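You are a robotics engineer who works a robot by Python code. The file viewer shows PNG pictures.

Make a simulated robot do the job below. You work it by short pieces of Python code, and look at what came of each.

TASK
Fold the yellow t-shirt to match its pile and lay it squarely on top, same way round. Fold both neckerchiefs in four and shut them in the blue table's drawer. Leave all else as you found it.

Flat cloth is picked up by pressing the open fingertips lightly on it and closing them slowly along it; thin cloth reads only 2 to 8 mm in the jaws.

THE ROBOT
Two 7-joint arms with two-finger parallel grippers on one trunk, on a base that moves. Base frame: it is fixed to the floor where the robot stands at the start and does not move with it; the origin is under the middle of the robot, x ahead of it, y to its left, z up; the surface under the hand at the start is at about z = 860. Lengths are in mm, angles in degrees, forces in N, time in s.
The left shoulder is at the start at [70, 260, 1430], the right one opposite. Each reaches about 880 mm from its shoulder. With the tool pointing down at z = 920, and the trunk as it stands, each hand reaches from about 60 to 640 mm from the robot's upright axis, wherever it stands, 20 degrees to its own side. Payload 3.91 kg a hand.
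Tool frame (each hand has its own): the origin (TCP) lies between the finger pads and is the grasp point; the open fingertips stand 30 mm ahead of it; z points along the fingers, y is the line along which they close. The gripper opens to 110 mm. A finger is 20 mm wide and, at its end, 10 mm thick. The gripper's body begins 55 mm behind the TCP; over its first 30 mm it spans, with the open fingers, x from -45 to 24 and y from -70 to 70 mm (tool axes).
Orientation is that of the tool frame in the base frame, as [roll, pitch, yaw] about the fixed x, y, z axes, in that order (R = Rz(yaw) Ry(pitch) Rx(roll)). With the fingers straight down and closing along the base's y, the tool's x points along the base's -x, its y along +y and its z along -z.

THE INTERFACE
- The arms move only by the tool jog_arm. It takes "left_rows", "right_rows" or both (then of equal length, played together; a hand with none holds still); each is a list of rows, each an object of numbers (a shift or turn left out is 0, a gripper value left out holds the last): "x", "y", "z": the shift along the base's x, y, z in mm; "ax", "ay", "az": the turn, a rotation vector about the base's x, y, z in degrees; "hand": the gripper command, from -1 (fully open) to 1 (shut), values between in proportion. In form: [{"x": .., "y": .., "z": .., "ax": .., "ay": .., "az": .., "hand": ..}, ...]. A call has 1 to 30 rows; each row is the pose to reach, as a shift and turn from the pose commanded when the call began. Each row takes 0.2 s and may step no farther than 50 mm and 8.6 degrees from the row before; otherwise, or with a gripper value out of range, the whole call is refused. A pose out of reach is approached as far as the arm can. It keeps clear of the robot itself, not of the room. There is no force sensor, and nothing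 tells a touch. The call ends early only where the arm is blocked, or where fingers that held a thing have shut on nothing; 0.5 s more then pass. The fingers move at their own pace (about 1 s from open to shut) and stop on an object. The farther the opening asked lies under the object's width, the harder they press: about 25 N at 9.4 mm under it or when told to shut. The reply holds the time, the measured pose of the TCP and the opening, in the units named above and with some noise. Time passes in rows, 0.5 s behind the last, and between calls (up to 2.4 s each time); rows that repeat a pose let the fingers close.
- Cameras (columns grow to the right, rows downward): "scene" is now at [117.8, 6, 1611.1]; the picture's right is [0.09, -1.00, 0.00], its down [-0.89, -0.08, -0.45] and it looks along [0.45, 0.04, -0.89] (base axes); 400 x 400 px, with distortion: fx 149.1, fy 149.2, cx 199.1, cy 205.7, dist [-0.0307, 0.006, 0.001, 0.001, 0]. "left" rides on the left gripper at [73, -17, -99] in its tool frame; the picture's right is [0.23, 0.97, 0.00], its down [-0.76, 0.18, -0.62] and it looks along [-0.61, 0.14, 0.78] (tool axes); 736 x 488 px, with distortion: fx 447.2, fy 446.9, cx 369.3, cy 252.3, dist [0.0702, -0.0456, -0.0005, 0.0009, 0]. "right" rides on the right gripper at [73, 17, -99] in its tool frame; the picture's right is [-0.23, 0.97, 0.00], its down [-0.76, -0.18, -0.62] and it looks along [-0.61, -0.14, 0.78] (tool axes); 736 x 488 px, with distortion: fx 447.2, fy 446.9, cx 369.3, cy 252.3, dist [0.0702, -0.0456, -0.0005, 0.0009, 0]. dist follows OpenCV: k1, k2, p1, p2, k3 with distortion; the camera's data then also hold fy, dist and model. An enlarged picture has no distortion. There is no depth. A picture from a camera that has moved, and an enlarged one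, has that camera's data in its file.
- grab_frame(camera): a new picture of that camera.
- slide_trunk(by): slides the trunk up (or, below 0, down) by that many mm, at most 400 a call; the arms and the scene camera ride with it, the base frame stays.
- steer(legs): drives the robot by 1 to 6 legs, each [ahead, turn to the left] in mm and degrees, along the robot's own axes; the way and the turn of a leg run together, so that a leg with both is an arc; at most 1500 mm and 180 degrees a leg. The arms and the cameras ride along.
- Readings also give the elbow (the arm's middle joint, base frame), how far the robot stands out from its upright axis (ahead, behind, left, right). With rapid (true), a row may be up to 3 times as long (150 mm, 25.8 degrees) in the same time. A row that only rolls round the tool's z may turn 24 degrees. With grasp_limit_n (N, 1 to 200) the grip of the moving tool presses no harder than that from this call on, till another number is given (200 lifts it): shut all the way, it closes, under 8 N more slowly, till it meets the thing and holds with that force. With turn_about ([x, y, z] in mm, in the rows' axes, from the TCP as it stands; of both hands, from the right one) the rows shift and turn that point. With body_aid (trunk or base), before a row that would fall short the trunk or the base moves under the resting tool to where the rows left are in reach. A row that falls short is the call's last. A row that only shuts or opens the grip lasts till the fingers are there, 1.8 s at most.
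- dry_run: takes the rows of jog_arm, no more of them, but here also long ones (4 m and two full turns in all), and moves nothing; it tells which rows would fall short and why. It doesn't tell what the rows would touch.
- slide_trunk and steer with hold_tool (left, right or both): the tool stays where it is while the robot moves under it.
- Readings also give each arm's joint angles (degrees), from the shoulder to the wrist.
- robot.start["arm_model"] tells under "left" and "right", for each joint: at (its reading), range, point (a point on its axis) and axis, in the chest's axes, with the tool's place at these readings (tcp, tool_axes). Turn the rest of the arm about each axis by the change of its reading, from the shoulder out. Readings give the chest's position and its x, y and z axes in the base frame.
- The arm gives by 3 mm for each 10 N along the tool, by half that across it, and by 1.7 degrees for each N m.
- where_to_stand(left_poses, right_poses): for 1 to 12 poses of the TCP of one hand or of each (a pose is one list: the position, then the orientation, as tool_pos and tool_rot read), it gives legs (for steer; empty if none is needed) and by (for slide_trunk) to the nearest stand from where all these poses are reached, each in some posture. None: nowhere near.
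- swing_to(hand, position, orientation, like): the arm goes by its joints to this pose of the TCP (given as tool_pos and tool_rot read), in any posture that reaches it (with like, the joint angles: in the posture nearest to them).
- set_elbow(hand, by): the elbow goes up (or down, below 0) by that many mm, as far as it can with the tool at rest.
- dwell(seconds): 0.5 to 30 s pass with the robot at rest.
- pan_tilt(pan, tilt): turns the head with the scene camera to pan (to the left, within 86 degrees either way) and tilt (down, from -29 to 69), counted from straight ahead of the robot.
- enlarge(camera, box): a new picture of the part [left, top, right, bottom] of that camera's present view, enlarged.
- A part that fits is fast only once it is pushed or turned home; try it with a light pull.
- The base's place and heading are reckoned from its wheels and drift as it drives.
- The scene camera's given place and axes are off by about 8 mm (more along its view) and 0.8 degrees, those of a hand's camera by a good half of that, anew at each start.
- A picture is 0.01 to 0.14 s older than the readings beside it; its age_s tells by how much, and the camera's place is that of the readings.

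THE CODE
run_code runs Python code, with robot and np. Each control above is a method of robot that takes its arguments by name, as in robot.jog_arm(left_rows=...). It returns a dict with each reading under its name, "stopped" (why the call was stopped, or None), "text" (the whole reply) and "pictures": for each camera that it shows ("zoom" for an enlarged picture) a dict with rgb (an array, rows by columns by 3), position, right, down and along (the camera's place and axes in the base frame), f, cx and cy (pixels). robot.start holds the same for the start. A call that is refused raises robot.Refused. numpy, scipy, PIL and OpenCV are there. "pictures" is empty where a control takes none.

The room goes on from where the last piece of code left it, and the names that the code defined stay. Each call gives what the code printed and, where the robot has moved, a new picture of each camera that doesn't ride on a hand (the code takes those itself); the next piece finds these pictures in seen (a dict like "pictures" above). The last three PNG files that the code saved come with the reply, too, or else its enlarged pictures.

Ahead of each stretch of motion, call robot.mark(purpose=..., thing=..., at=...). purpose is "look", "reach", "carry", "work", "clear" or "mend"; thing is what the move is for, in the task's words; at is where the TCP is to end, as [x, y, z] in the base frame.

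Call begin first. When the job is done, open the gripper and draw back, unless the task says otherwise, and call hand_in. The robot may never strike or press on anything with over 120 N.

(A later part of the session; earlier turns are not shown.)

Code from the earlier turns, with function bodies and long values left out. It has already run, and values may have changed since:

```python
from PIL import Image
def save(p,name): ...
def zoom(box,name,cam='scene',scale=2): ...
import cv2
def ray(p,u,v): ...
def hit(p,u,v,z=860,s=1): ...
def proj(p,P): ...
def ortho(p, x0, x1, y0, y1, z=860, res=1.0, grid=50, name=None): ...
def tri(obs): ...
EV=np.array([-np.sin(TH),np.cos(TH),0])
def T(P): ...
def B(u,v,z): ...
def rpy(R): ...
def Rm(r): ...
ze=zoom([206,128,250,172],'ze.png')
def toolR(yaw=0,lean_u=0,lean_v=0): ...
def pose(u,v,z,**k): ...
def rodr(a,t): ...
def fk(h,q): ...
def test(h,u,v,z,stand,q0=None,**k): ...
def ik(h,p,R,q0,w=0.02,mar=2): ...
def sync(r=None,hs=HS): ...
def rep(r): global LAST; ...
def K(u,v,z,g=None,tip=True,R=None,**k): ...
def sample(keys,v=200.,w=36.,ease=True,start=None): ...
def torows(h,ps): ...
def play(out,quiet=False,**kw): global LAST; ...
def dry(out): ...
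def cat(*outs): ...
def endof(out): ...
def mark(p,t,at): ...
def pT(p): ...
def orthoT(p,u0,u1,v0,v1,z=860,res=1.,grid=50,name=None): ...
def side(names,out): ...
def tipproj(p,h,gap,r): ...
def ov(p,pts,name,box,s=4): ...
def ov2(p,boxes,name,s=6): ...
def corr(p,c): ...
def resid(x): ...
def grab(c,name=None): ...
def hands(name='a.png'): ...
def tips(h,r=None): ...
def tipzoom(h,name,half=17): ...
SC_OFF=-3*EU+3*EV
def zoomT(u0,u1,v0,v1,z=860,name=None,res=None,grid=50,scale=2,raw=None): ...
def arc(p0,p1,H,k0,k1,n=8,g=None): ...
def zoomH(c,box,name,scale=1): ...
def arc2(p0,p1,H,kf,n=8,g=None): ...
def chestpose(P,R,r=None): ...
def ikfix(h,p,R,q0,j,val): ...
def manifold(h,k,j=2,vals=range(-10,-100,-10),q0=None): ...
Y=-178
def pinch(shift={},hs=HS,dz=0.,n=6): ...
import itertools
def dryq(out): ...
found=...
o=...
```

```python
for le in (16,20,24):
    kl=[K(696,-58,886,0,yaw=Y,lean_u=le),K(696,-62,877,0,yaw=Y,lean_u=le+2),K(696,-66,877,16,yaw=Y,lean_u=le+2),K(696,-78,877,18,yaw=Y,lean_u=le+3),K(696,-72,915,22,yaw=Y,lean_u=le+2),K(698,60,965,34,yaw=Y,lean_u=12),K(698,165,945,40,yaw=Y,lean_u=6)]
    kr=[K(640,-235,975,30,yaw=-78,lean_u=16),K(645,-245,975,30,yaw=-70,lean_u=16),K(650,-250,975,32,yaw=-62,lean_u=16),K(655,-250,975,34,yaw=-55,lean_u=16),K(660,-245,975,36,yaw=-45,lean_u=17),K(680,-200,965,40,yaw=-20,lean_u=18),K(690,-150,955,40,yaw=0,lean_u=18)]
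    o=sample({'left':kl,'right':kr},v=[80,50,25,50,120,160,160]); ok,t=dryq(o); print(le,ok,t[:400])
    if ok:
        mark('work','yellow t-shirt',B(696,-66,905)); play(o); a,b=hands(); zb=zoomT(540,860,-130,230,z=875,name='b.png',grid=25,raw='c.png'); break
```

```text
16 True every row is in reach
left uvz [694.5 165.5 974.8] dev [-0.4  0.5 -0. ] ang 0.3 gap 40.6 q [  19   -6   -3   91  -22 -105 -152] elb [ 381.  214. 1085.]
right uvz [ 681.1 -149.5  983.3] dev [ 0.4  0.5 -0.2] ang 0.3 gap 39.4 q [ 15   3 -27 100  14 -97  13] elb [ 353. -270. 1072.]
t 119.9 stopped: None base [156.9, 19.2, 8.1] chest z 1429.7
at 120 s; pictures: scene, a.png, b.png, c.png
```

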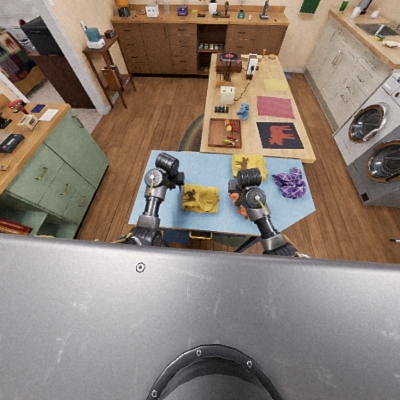

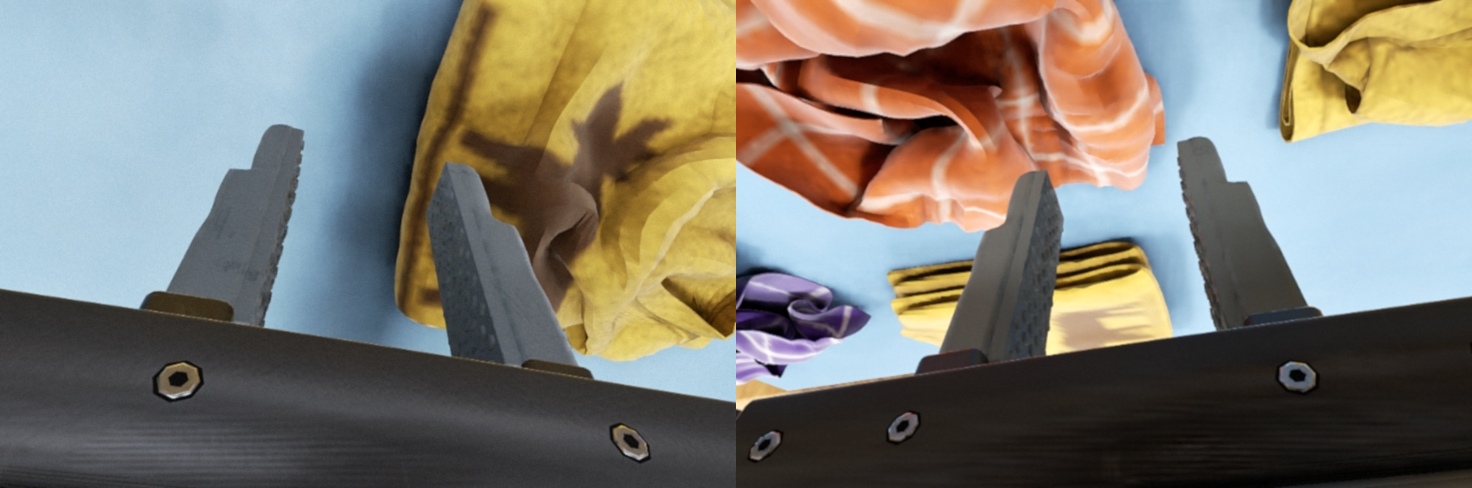

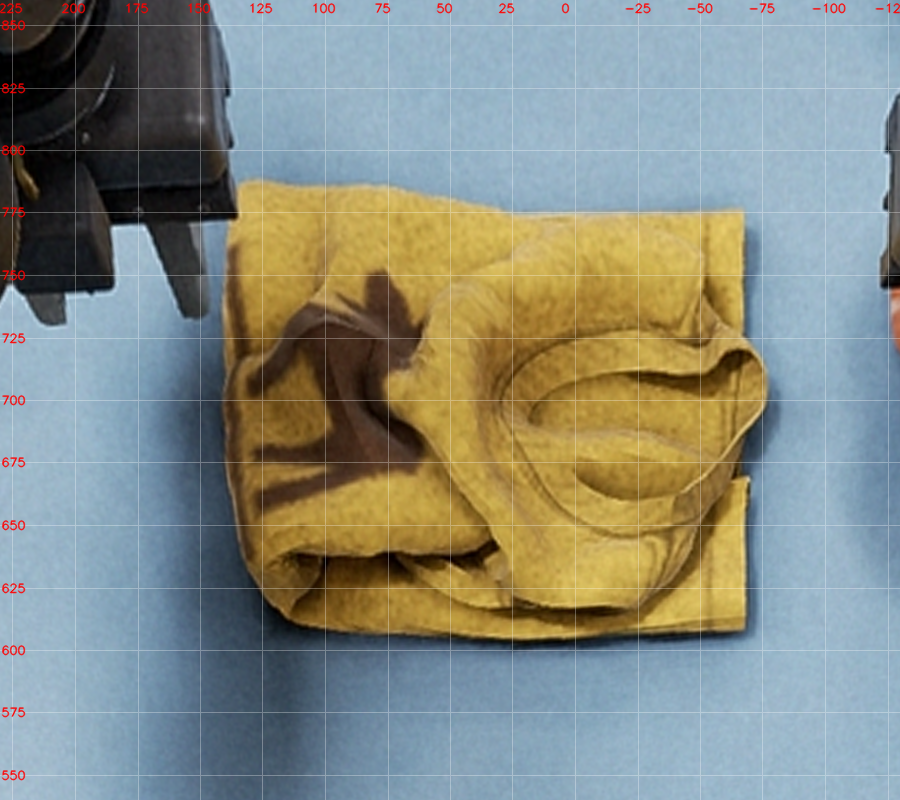

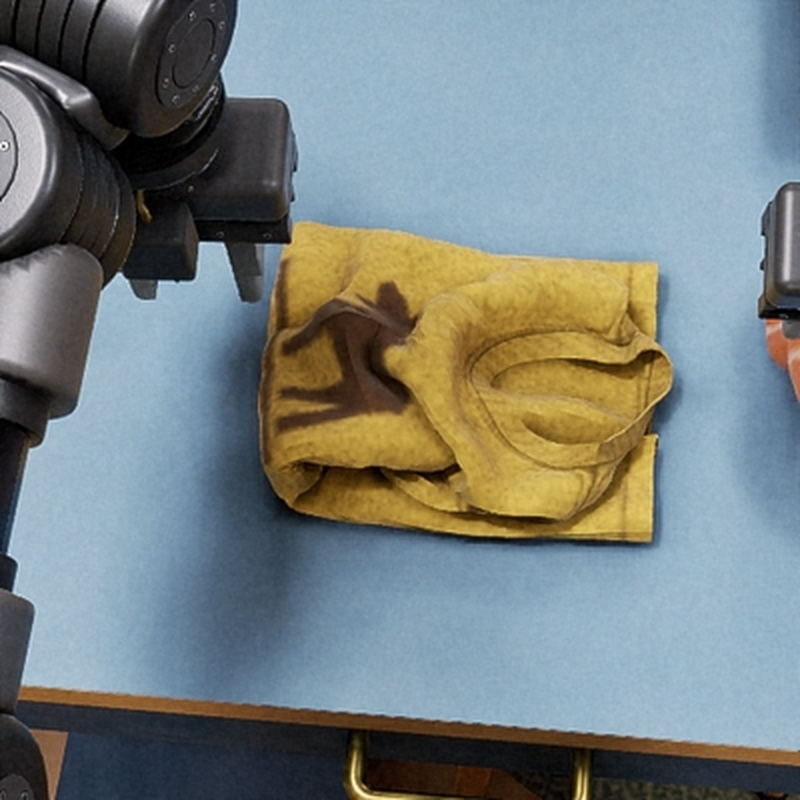

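```python
o=sample({'left':[K(690,125,935,14,yaw=Y,lean_u=5)],'right':[K(645,-55,940,44,yaw=0,lean_u=18)]},v=130); ok,t=dryq(o); print(ok,t)
if ok:
    mark('reach','yellow t-shirt',o['right'][-1][0]); play(o); a,b=hands()
    orthoT(b,580,820,-130,110,885,.33,25,'b.png')
```

```text
True every row is in reach
left uvz [687.  125.1 964.6] dev [-0.4  0.1 -0.3] ang 0.4 gap 13.8 q [  19   -7   -9   88  -22 -104 -146] elb [ 382.  204. 1086.]
right uvz [635.9 -54.8 968.2] dev [ 0.2  0.2 -0.3] ang 0.3 gap 42.2 q [ 18   3 -47  99  16 -97  30] elb [ 361. -262. 1075.]
t 121.5 stopped: None base [157.0, 19.2, 8.1] chest z 1429.7
at 122 s; pictures: scene, t2.png, a.png, b.png
```

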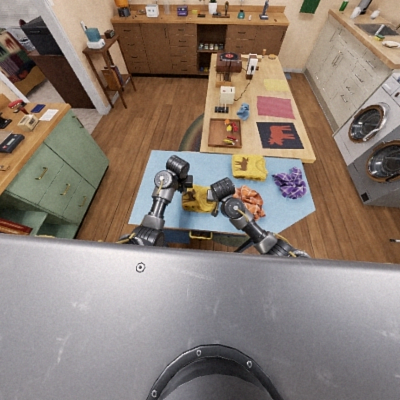

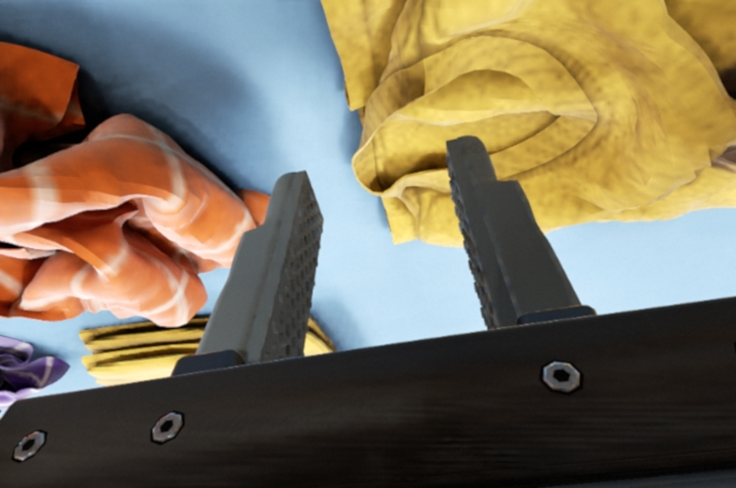

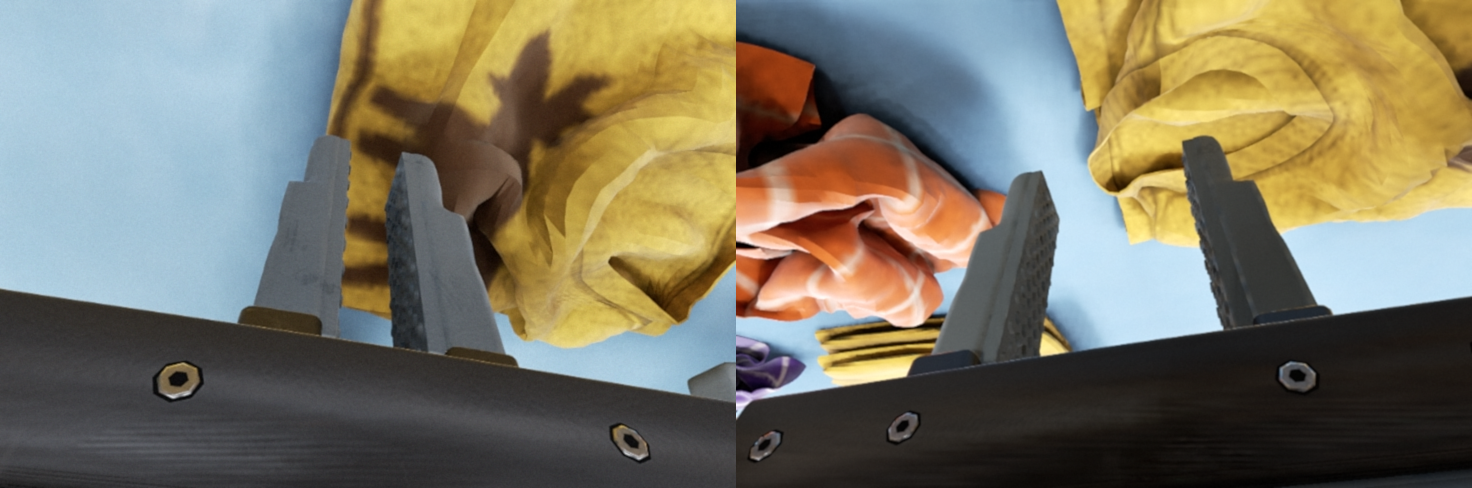

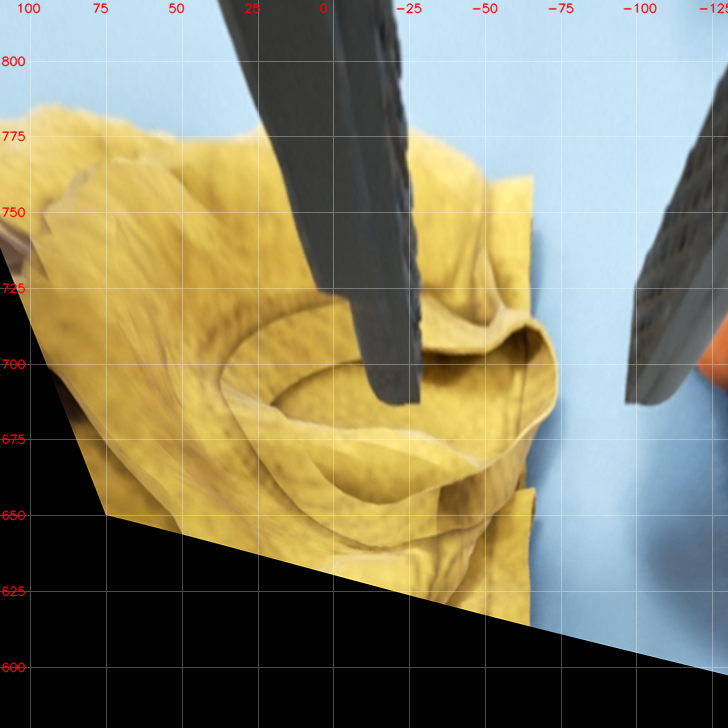

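```python
for n,obs in [('front neck',[(zb,490,380,2),(b,555,115,1)]),('rib outer',[(zb,470,370,2),(b,598,118,1)]),('near neck',[(zb,588,448,2),(b,425,92,1)]),('back top',[(zb,672,372,2),(b,353,162,1)]),('front neck L',[(zb,490,380,2),(a,611,258,1)]),('antler',[(zb,385,284,2),(a,545,33,1)]),('crest',[(zb,384,352,2),(a,520,190,1)]),('hem far',[(zb,657,263,2),(b,394,244,1)])]:
    X,e=tri(obs); print(n,T(X),e)
def sweep(p1,p2,u0,u1,v0,v1,zs,res=1.,win=13):
    best=None; sc=[]
    for z in zs:
        A=cv2.cvtColor(orthoT(p1,u0,u1,v0,v1,z,res,0),cv2.COLOR_RGB2GRAY).astype(np.float32); Bm=cv2.cvtColor(orthoT(p2,u0,u1,v0,v1,z,res,0),cv2.COLOR_RGB2GRAY).astype(np.float32)
        val=(A>5)&(Bm>5); bl=lambda x:cv2.GaussianBlur(x,(0,0),win/2.5)
        A=cv2.GaussianBlur(A,(0,0),.8); Bm=cv2.GaussianBlur(Bm,(0,0),.8)
        ma,mb=bl(A),bl(Bm); c=(bl(A*Bm)-ma*mb)/np.sqrt(np.maximum((bl(A*A)-ma*ma)*(bl(Bm*Bm)-mb*mb),1)); c[~val]=-1; sc.append(c)
    sc=np.array(sc); return np.array(zs)[sc.argmax(0)],sc.max(0)
Hh,Cc=sweep(zb,b,600,790,-90,110,np.arange(858,925,1.5),win=16)
np.set_printoptions(linewidth=200)
print('v',list(range(100,-90,-15)))
for i in range(5,190,12): print(790-i,' '.join('%4d'%Hh[i,j] if Cc[i,j]>.55 else '   .' for j in range(10,200,15)))
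```

```text
front neck [690.   19.8 881.6] [np.float64(1.0), np.float64(1.0)]
rib outer [685.2  31.2 895.8] [np.float64(2.9), np.float64(2.9)]
near neck [645.7 -34.  900.5] [np.float64(1.4), np.float64(1.4)]
back top [721.8 -79.5 850.3] [np.float64(0.3), np.float64(0.3)]
front neck L [670.8  18.9 915.9] [np.float64(0.6), np.float64(0.6)]
antler [736.4  77.4 897.4] [np.float64(1.0), np.float64(1.0)]
crest [686.7  70.1 913.7] [np.float64(3.6), np.float64(3.6)]
hem far [775.5 -67.  875.5] [np.float64(0.1), np.float64(0.1)]
v [100, 85, 70, 55, 40, 25, 10, -5, -20, -35, -50, -65, -80]
785  901  909  891  897    .    .    .    .    .    .    .  858  858
773  865    .  915  913    .    .    .    .    .    .    .  859  858
761  879    .  894    .    .    .    .    .    .    .    .  865  859
749  858    .    .    .  900    .    .    .    .    .    .  870  867
737  870  924    .    .  874    .    .    .    .    .    .  876  876
725    .  871    .    .  880  915    .    .    .    .  880  879  879
713    .    .    .    .  888  892    .    .    .  882  882  880  879
701    .    .    .  859  894  895  882    .    .  882  883  871  868
689    .    .  918    .  919  895  883  874    .  871  874  874  858
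677    .    .  916  916    .  900  888  879  876  874  882  865  868
665    .    .    .  924    .    .  922  868  883  885  894  858  888
653    .    .    .  924  862    .    .    .  879    .  868  858  901
641    .    .    .    .  924    .    .    .    .  886  882  865  862
629    .    .    .    .  916  924    .    .    .    .  897    .  886
617    .    .    .    .    .    .    .    .    .    .  916    .    .
605    .    .    .    .    .    .    .    .    .    .    .    .  909
at 122 s; pictures: none, as the robot has not moved
```

```python
Hh,Cc=sweep(zb,a,600,790,-40,150,np.arange(858,935,1.5),win=16)
print('v  ',' '.join('%4d'%(150-j) for j in range(10,190,12)))
for i in range(5,190,12): print(790-i,' '.join('%4d'%Hh[i,j] if Cc[i,j]>.55 else '   .' for j in range(10,190,12)))
for z in (895,915):
    orthoT(a,590,800,-60,150,z,.45,25,'t1.png'); orthoT(zb,590,800,-60,150,z,.45,25,'t2.png'); side(['t1.png','t2.png'],'a%d.png'%z)
im=Image.new('RGB',(934,934)); im.paste(Image.open('a895.png'),(0,0)); im.paste(Image.open('a915.png'),(0,467)); im.save('a.png')
```

```text
v    140  128  116  104   92   80   68   56   44   32   20    8   -4  -16  -28
785    .    .    .    .    .    .    .    .    .    .    .    .    .    .    .
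773    .    .    .    .    .    .    .    .    .    .    .    .    .    .    .
761    .    .    .    .    .    .    .    .    .    .  895    .    .    .    .
749    .    .    .    .    .    .    .    .    .    .    .    .    .    .    .
737    .    .    .  934  934  930  897    .    .  876  879  867    .    .    .
725    .    .    .    .    .  900  894    .    .    .  868  867  868    .    .
713    .  891  907  915  916    .    .  906    .    .  870  873    .    .    .
701    .    .    .  912  913    .  934  924    .    .    .  901    .    .    .
689  921    .  874  912  918  925  924  934    .    .    .  900  901    .    .
677  918  907  907    .  862  925  924  927    .    .    .  897  894  892    .
665    .    .  910  861    .  925  924  924    .    .    .  897  895  894  892
653    .  867  913    .    .    .    .  921  913    .  934    .  895  895    .
641    .  897  871  871    .    .    .    .  924  880    .  898  895  897  880
629    .    .  919  895    .    .    .    .    .  891  892  898  897  897    .
617    .    .  928  930    .    .  928  924    .    .    .    .    .    .    .
605    .    .    .  930    .  928  928    .    .    .    .    .  898    .    .
at 122 s; pictures: t2.png, a915.png, a.png
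```

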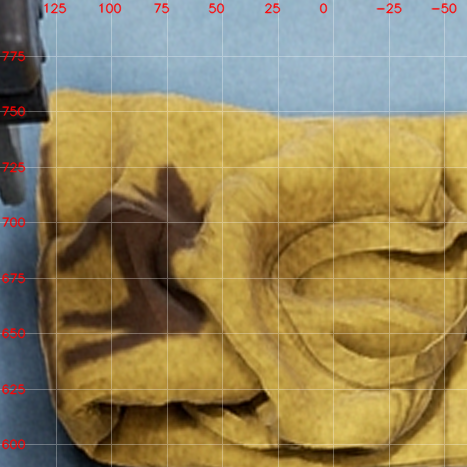

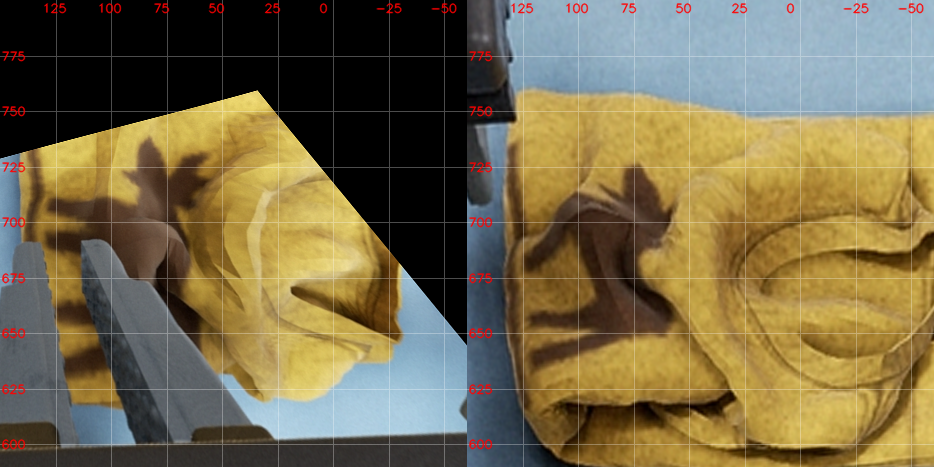

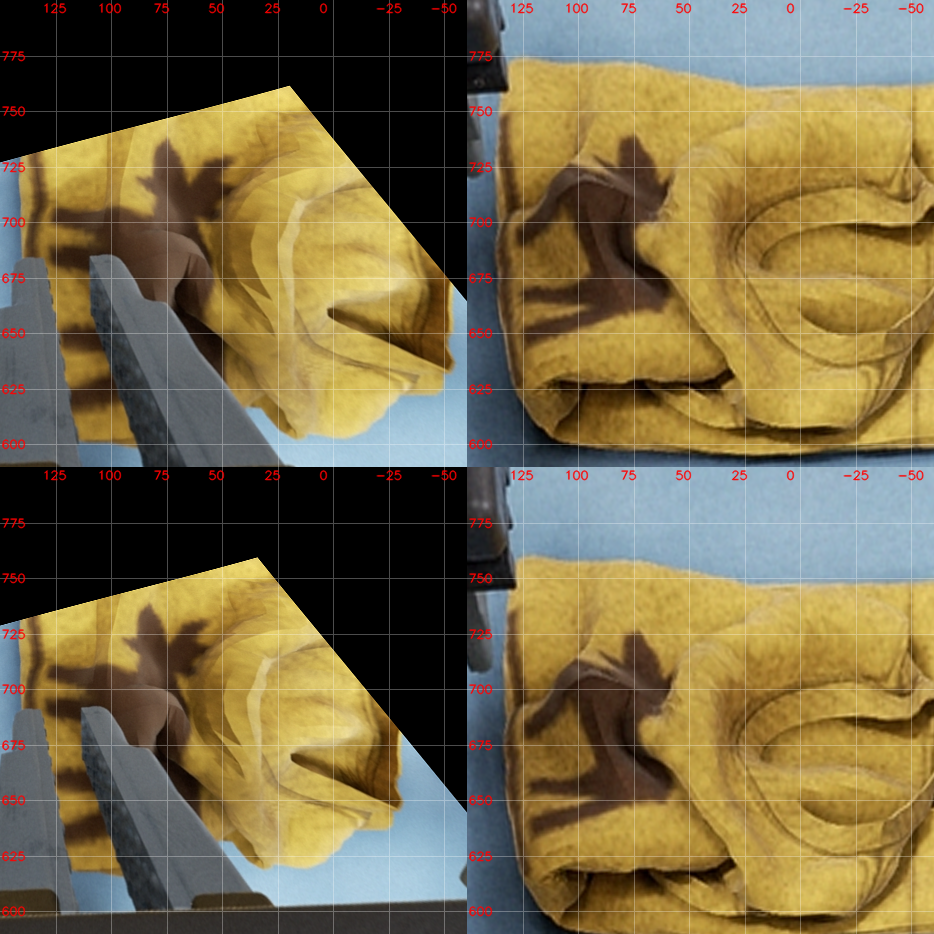

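```python
o=sample({'left':[K(680,118,900,14,yaw=Y,lean_u=3),K(680,118,870,14,yaw=Y,lean_u=0)],'right':[K(625,-24,912,50,yaw=0,lean_u=17),K(625,-22,881,50,yaw=0,lean_u=15)]},v=[100,60]); ok,t=dryq(o); print(ok,t)
if ok:
    mark('mend','yellow t-shirt',o['right'][-1][0]); play(o); hands('b.png'); play(pinch({'right':-EV*8},hs=['right'],n=6)); hands('a.png'); Image.open('b.png').save('b.png'); Image.open('a.png').save('a.png')
```

```text
True every row is in reach
left uvz [680.5 117.8 902. ] dev [ 0.5 -0.2  2. ] ang 0.1 gap 13.8 q [  20   -6  -10   75  -22  -97 -145] elb [ 388.  209. 1088.]
right uvz [617.5 -21.8 910.2] dev [0.3 0.2 0.2] ang 0.3 gap 48.3 q [ 15  -1 -48  88  16 -89  32] elb [ 346. -236. 1071.]
t 123.9 stopped: None base [156.9, 19.2, 8.1] chest z 1429.7
left uvz [680.5 117.8 902.1] dev [ 0.5 -0.2  2.1] ang 0.1 gap 13.8 q [  20   -6  -10   75  -22  -97 -145] elb [ 388.  209. 1088.]
right uvz [618.3 -29.8 910. ] dev [1.  0.2 0. ] ang 0.3 gap 2.2 q [ 15   0 -47  89  16 -89  31] elb [ 343. -238. 1069.]
t 125.9 stopped: None base [156.9, 19.2, 8.1] chest z 1429.7
at 127 s; pictures: scene, t2.png, b.png, a.png
```

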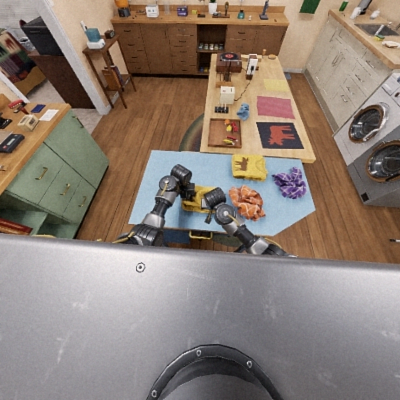

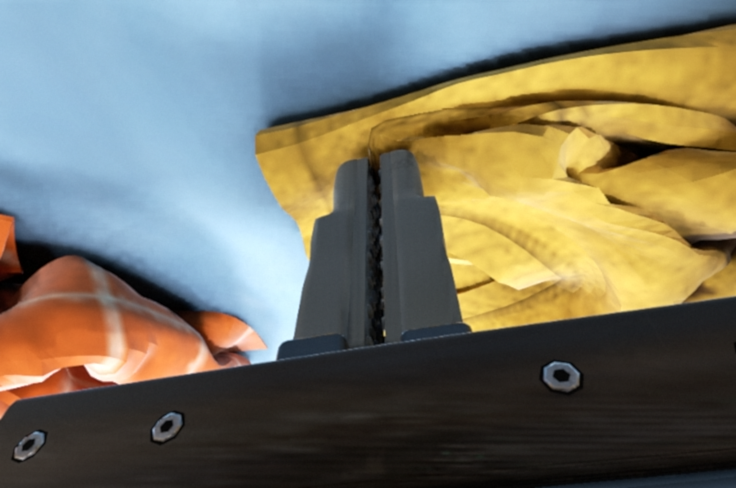

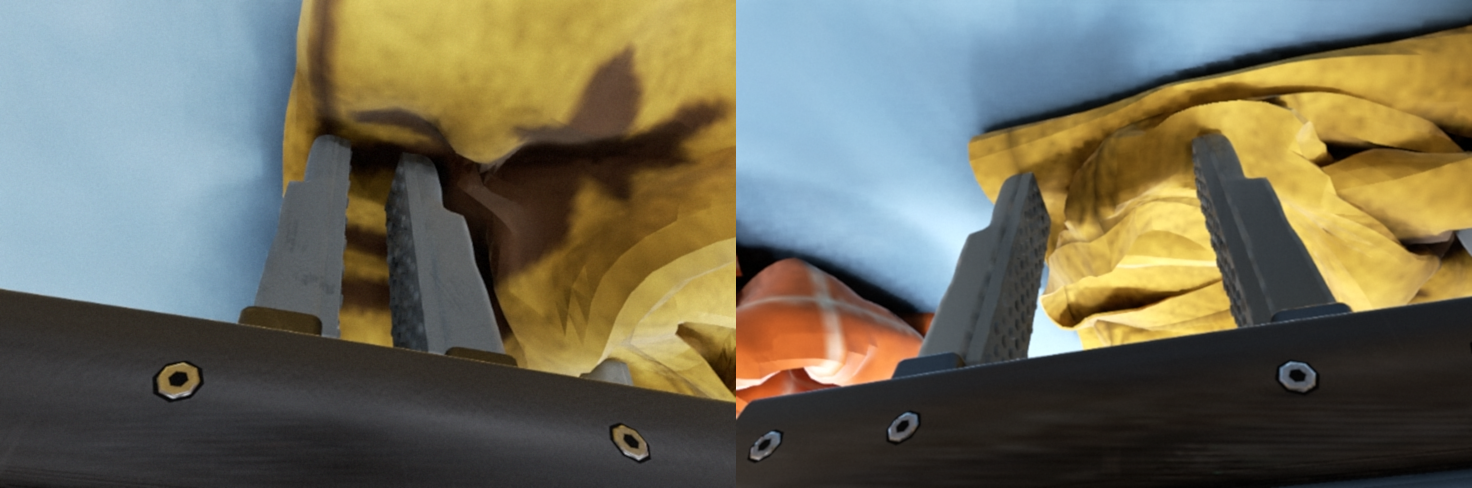

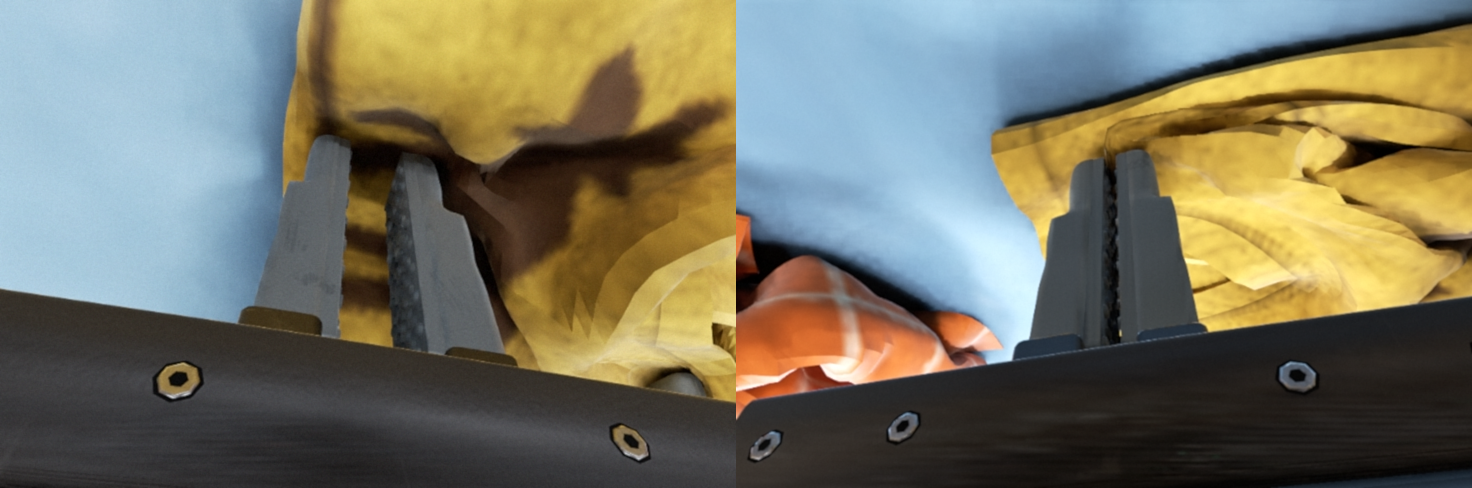

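```python
o=sample({'right':[K(620,-62,885,0,yaw=0,lean_u=15)]},v=50); ok,t=dryq(o); print(ok,t)
mark('mend','yellow t-shirt',o['right'][-1][0]); play(o); a,b=hands(); zb=zoomT(540,860,-130,230,z=880,name='b.png',grid=25)
Image.open('a.png').save('a.png')
```

```text
True every row is in reach
left uvz [680.6 117.7 902. ] dev [ 0.6 -0.3  2. ] ang 0.1 gap 13.8 q [  20   -6  -10   75  -22  -97 -145] elb [ 388.  209. 1088.]
right uvz [613.3 -61.2 913.9] dev [ 1.1  0.8 -0.1] ang 0.3 gap 2.6 q [ 12   2 -43  94  15 -90  28] elb [ 328. -257. 1064.]
t 131.8 stopped: None base [157.0, 19.2, 8.1] chest z 1429.7
at 135 s; pictures: scene, t2.png, b.png, a.png
```

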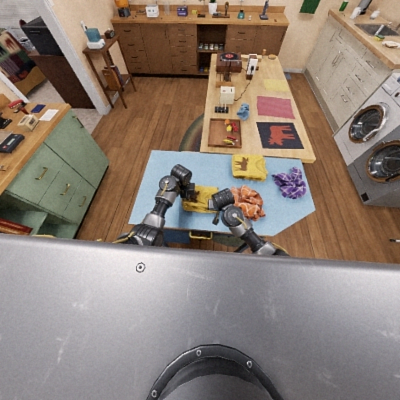

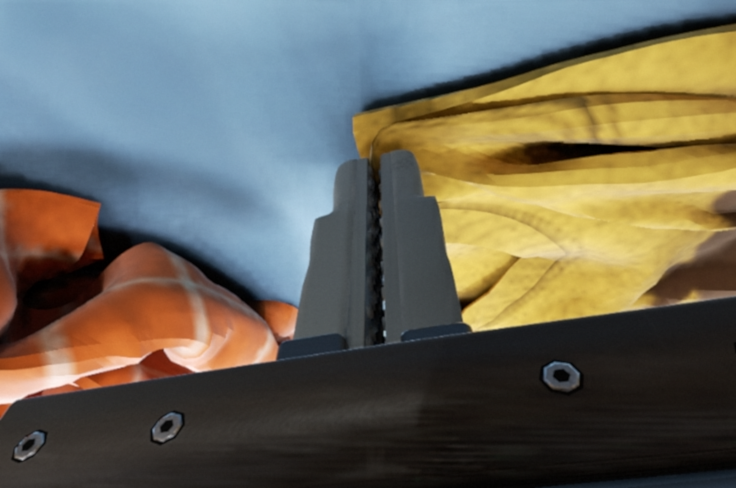

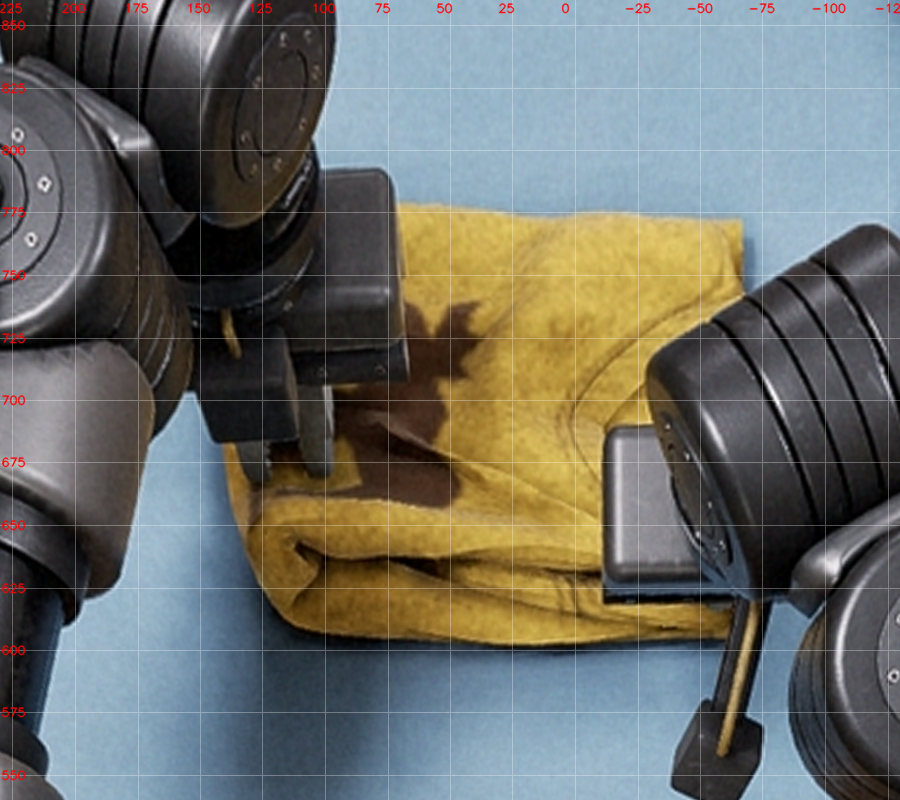

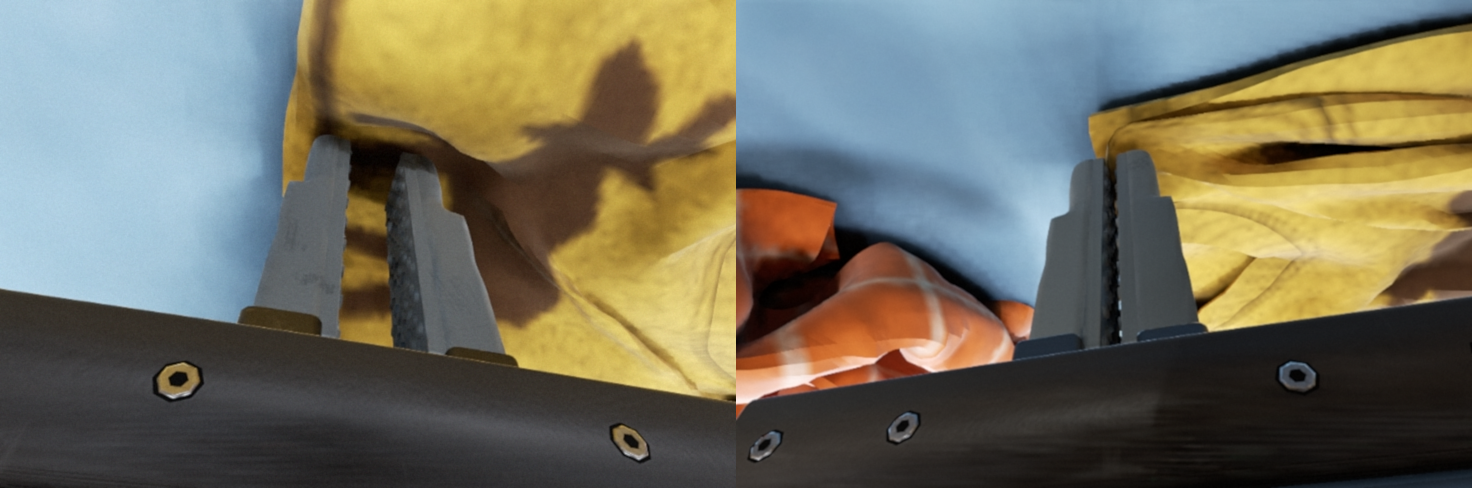

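```python
kl=[K(680,118,872,14,yaw=Y),K(680,118,880,14,yaw=Y),K(682,122,925,20,yaw=Y,lean_u=4),K(692,165,940,44,yaw=Y,lean_u=6)]
kr=[K(619,-64,881,18,yaw=0,lean_u=15),K(618,-74,881,20,yaw=0,lean_u=15),K(630,-82,925,30,yaw=0,lean_u=17),K(690,-135,950,44,yaw=0,lean_u=18)]
o=sample({'left':kl,'right':kr},v=[20,50,120,140]); ok,t=dryq(o); print(ok,t)
mark('clear','yellow t-shirt',o['right'][-1][0]); play(o); a,b=hands(); zb=zoomT(540,860,-130,230,z=880,name='b.png',grid=25,raw='c.png')
Hh,Cc=sweep(zb,a,600,790,-40,150,np.arange(858,935,1.5),win=16)
print('v  ',' '.join('%4d'%(150-j) for j in range(10,190,12)))
for i in range(5,190,12): print(790-i,' '.join('%4d'%Hh[i,j] if Cc[i,j]>.55 else '   .' for j in range(10,190,12)))
```

```text
True every row is in reach
left uvz [688.4 164.8 970.1] dev [-0.4 -0.2  0.3] ang 0.3 gap 43.8 q [  18   -7   -2   91  -25 -105 -150] elb [ 377.  210. 1083.]
right uvz [ 681.4 -134.6  978.6] dev [0.6 0.4 0.1] ang 0.3 gap 45.1 q [ 16   3 -29  99  12 -96  16] elb [ 357. -267. 1073.]
t 140.7 stopped: None base [156.9, 19.2, 8.1] chest z 1429.7
v    140  128  116  104   92   80   68   56   44   32   20    8   -4  -16  -28
785    .    .    .    .    .    .    .    .    .    .    .    .    .    .    .
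773    .    .    .    .    .    .    .    .    .    .    .    .    .    .    .
761    .    .    .    .    .    .  906    .    .    .    .    .    .    .    .
749    .    .    .  921  918    .    .    .    .    .    .    .    .    .    .
737  901  900    .    .  897  894  894  891  889    .    .    .    .    .    .
725  889  892  898  898  898  897  894  891  891  859    .    .    .    .    .
713  915  891  891  894  897  897  892  889  889  889    .    .    .    .    .
701    .  888  889  894  895  895    .  886  889  897    .    .    .    .    .
689  876    .  889  894  895  895    .  891  889    .    .    .    .    .    .
677  873  877    .  894  895  858  901  891  891  907  901    .    .    .    .
665  870  880    .    .  858  858  903  898  895    .    .    .    .    .    .
653  871    .    .  858  858  883  903  900  898    .  909  907    .  867    .
641  867    .    .    .  879  888    .  900  900    .    .  907  907    .    .
629    .    .    .    .    .    .    .    .  904  922  903  900    .    .  874
617  888    .    .    .    .  928  927  922  922  922  927  924  924  924  922
605  859    .    .    .    .    .    .    .    .    .    .  876  874  876  877
at 141 s; pictures: scene, a.png, b.png, c.png
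```

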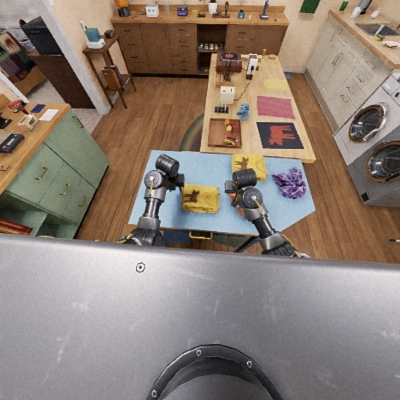

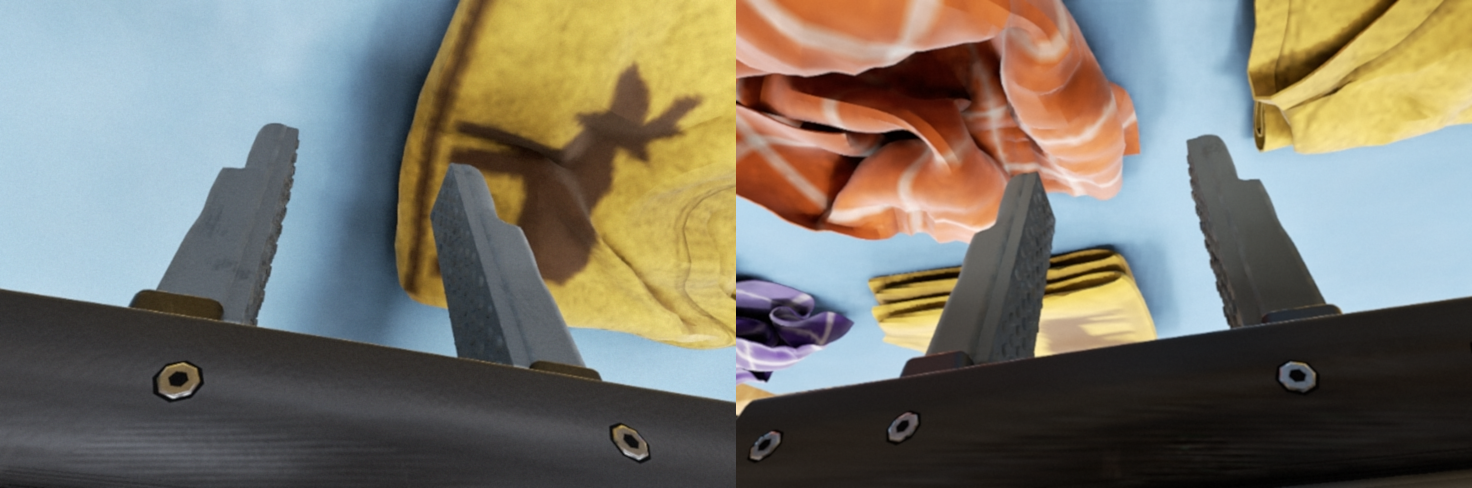

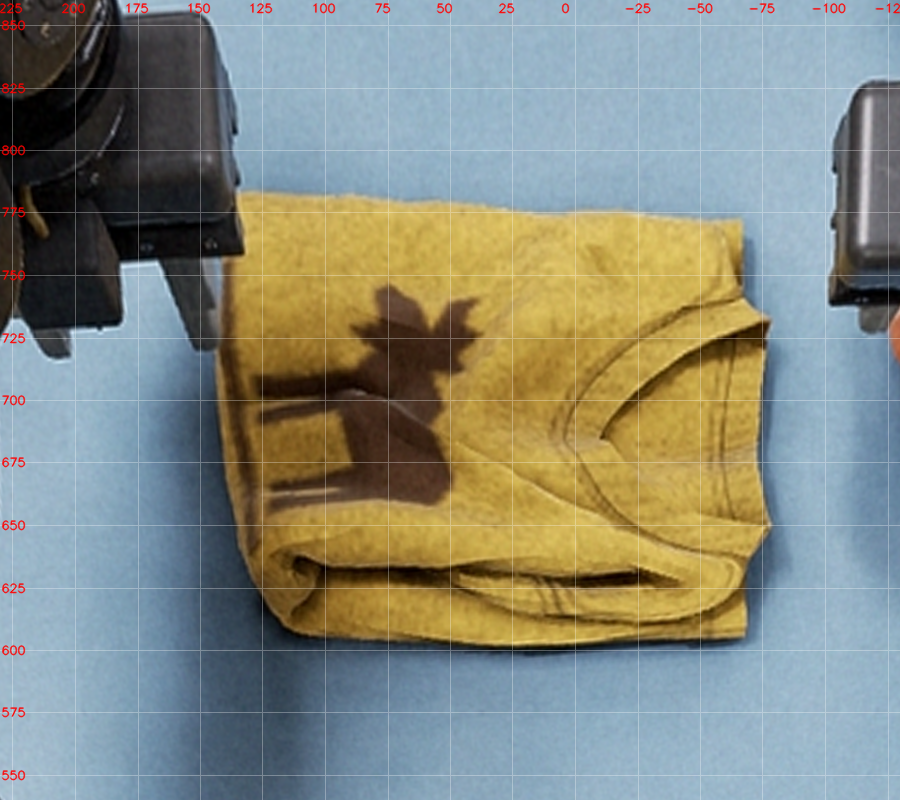

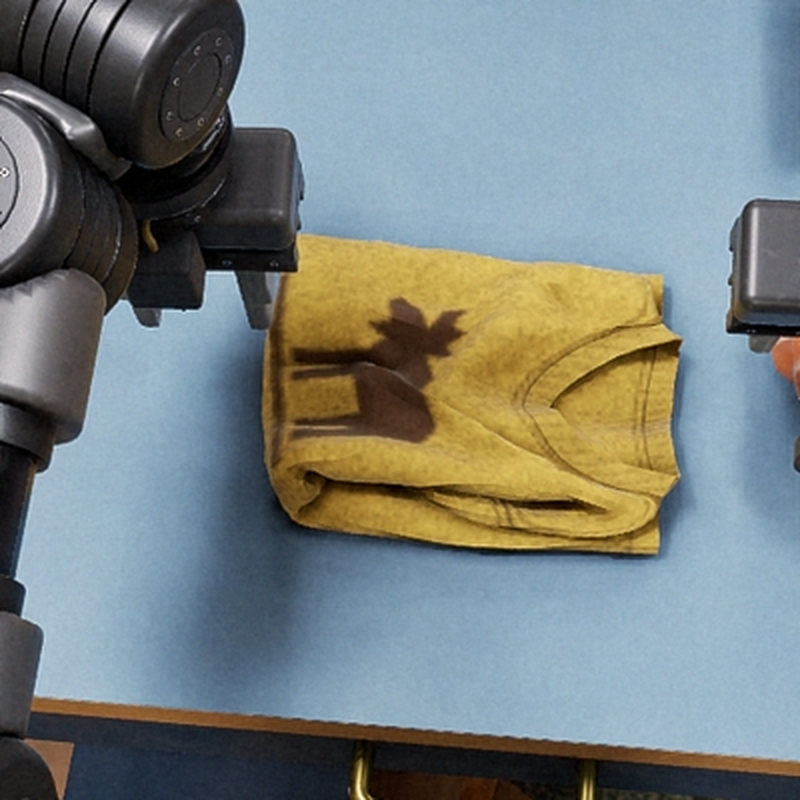

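```python
zp=zoomT(820,1080,-400,-110,z=900,name='a.png',grid=25,raw='b.png')
zeT=dict(ze); zeT['position']=np.array(ze['position'])+SC_OFF
orthoT(zeT,820,1080,-400,-110,900,290/900,25,'c.png')
```

```text
at 141 s; pictures: a.png, b.png, c.png
```

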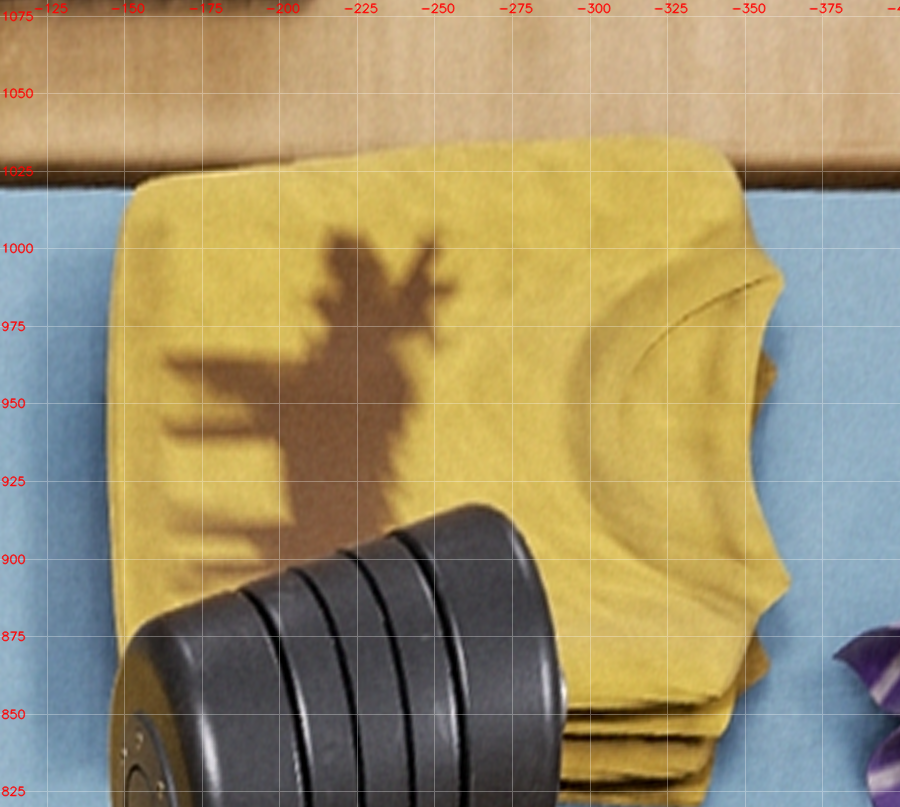

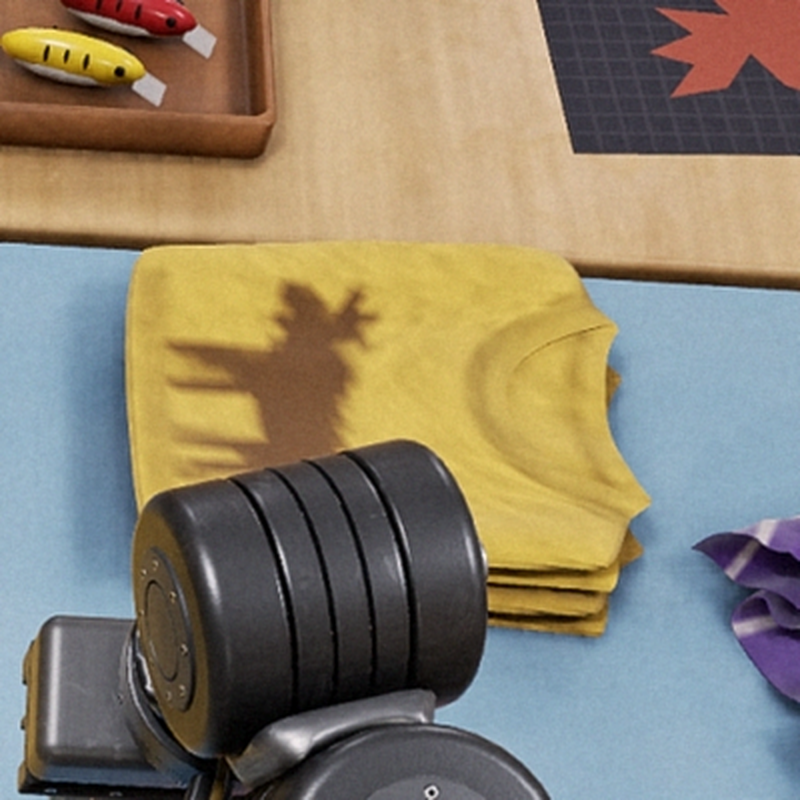

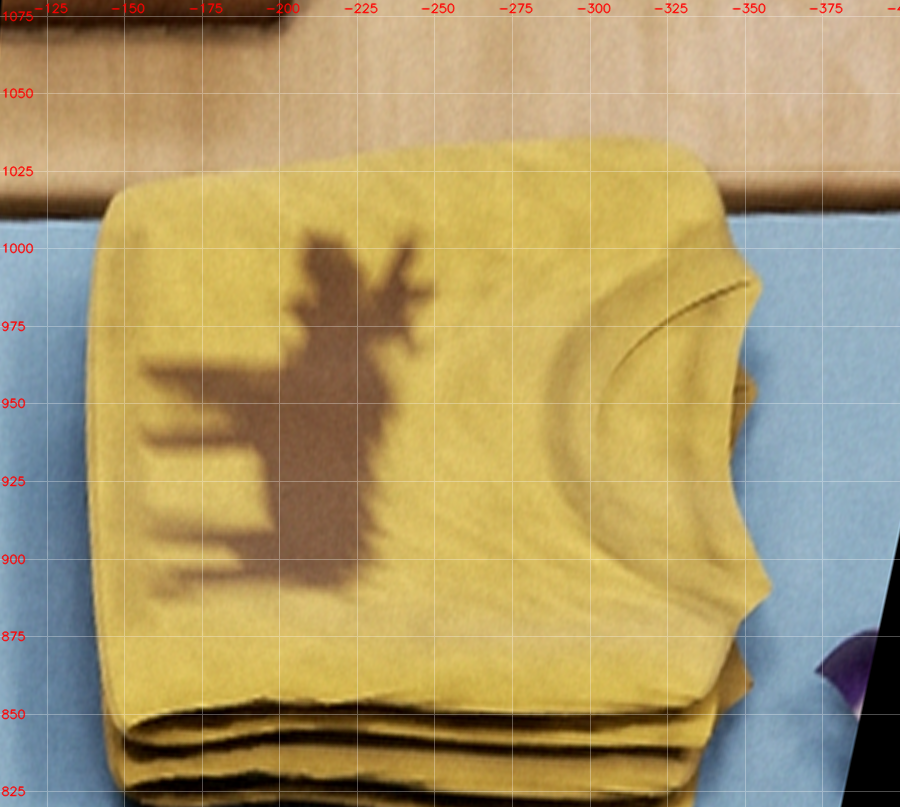

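```python
o=sample({'left':[K(692,128,912,44,yaw=Y,lean_u=10,lean_v=-6),K(692,126,878,44,yaw=Y,lean_u=10,lean_v=-7),K(692,126,868.5,44,yaw=Y,lean_u=10,lean_v=-7)],
 'right':[K(693,-66,915,44,yaw=0,lean_u=16,lean_v=2),K(693,-60,872,44,yaw=0,lean_u=15,lean_v=3),K(693,-60,862.5,44,yaw=0,lean_u=15,lean_v=3)]},v=[130,80,25]); ok,t=dryq(o); print(ok,t)
if ok:
    mark('reach','yellow t-shirt',o['right'][-1][0]); play(o); hands('a.png')
```

```text
True every row is in reach
left uvz [686.6 129.8 899.4] dev [-0.2  0.2  1.6] ang 0.2 gap 43.8 q [  15   -6   -4   82  -25  -86 -147] elb [ 355.  216. 1074.]
right uvz [686.3 -61.3 893. ] dev [1.  0.2 1.6] ang 0.4 gap 45.1 q [ 16  -6 -29  78  11 -80  18] elb [ 359. -208. 1078.]
t 142.8 stopped: None base [156.9, 19.2, 8.1] chest z 1429.8
at 144 s; pictures: scene, t1.png, t2.png, a.png
```

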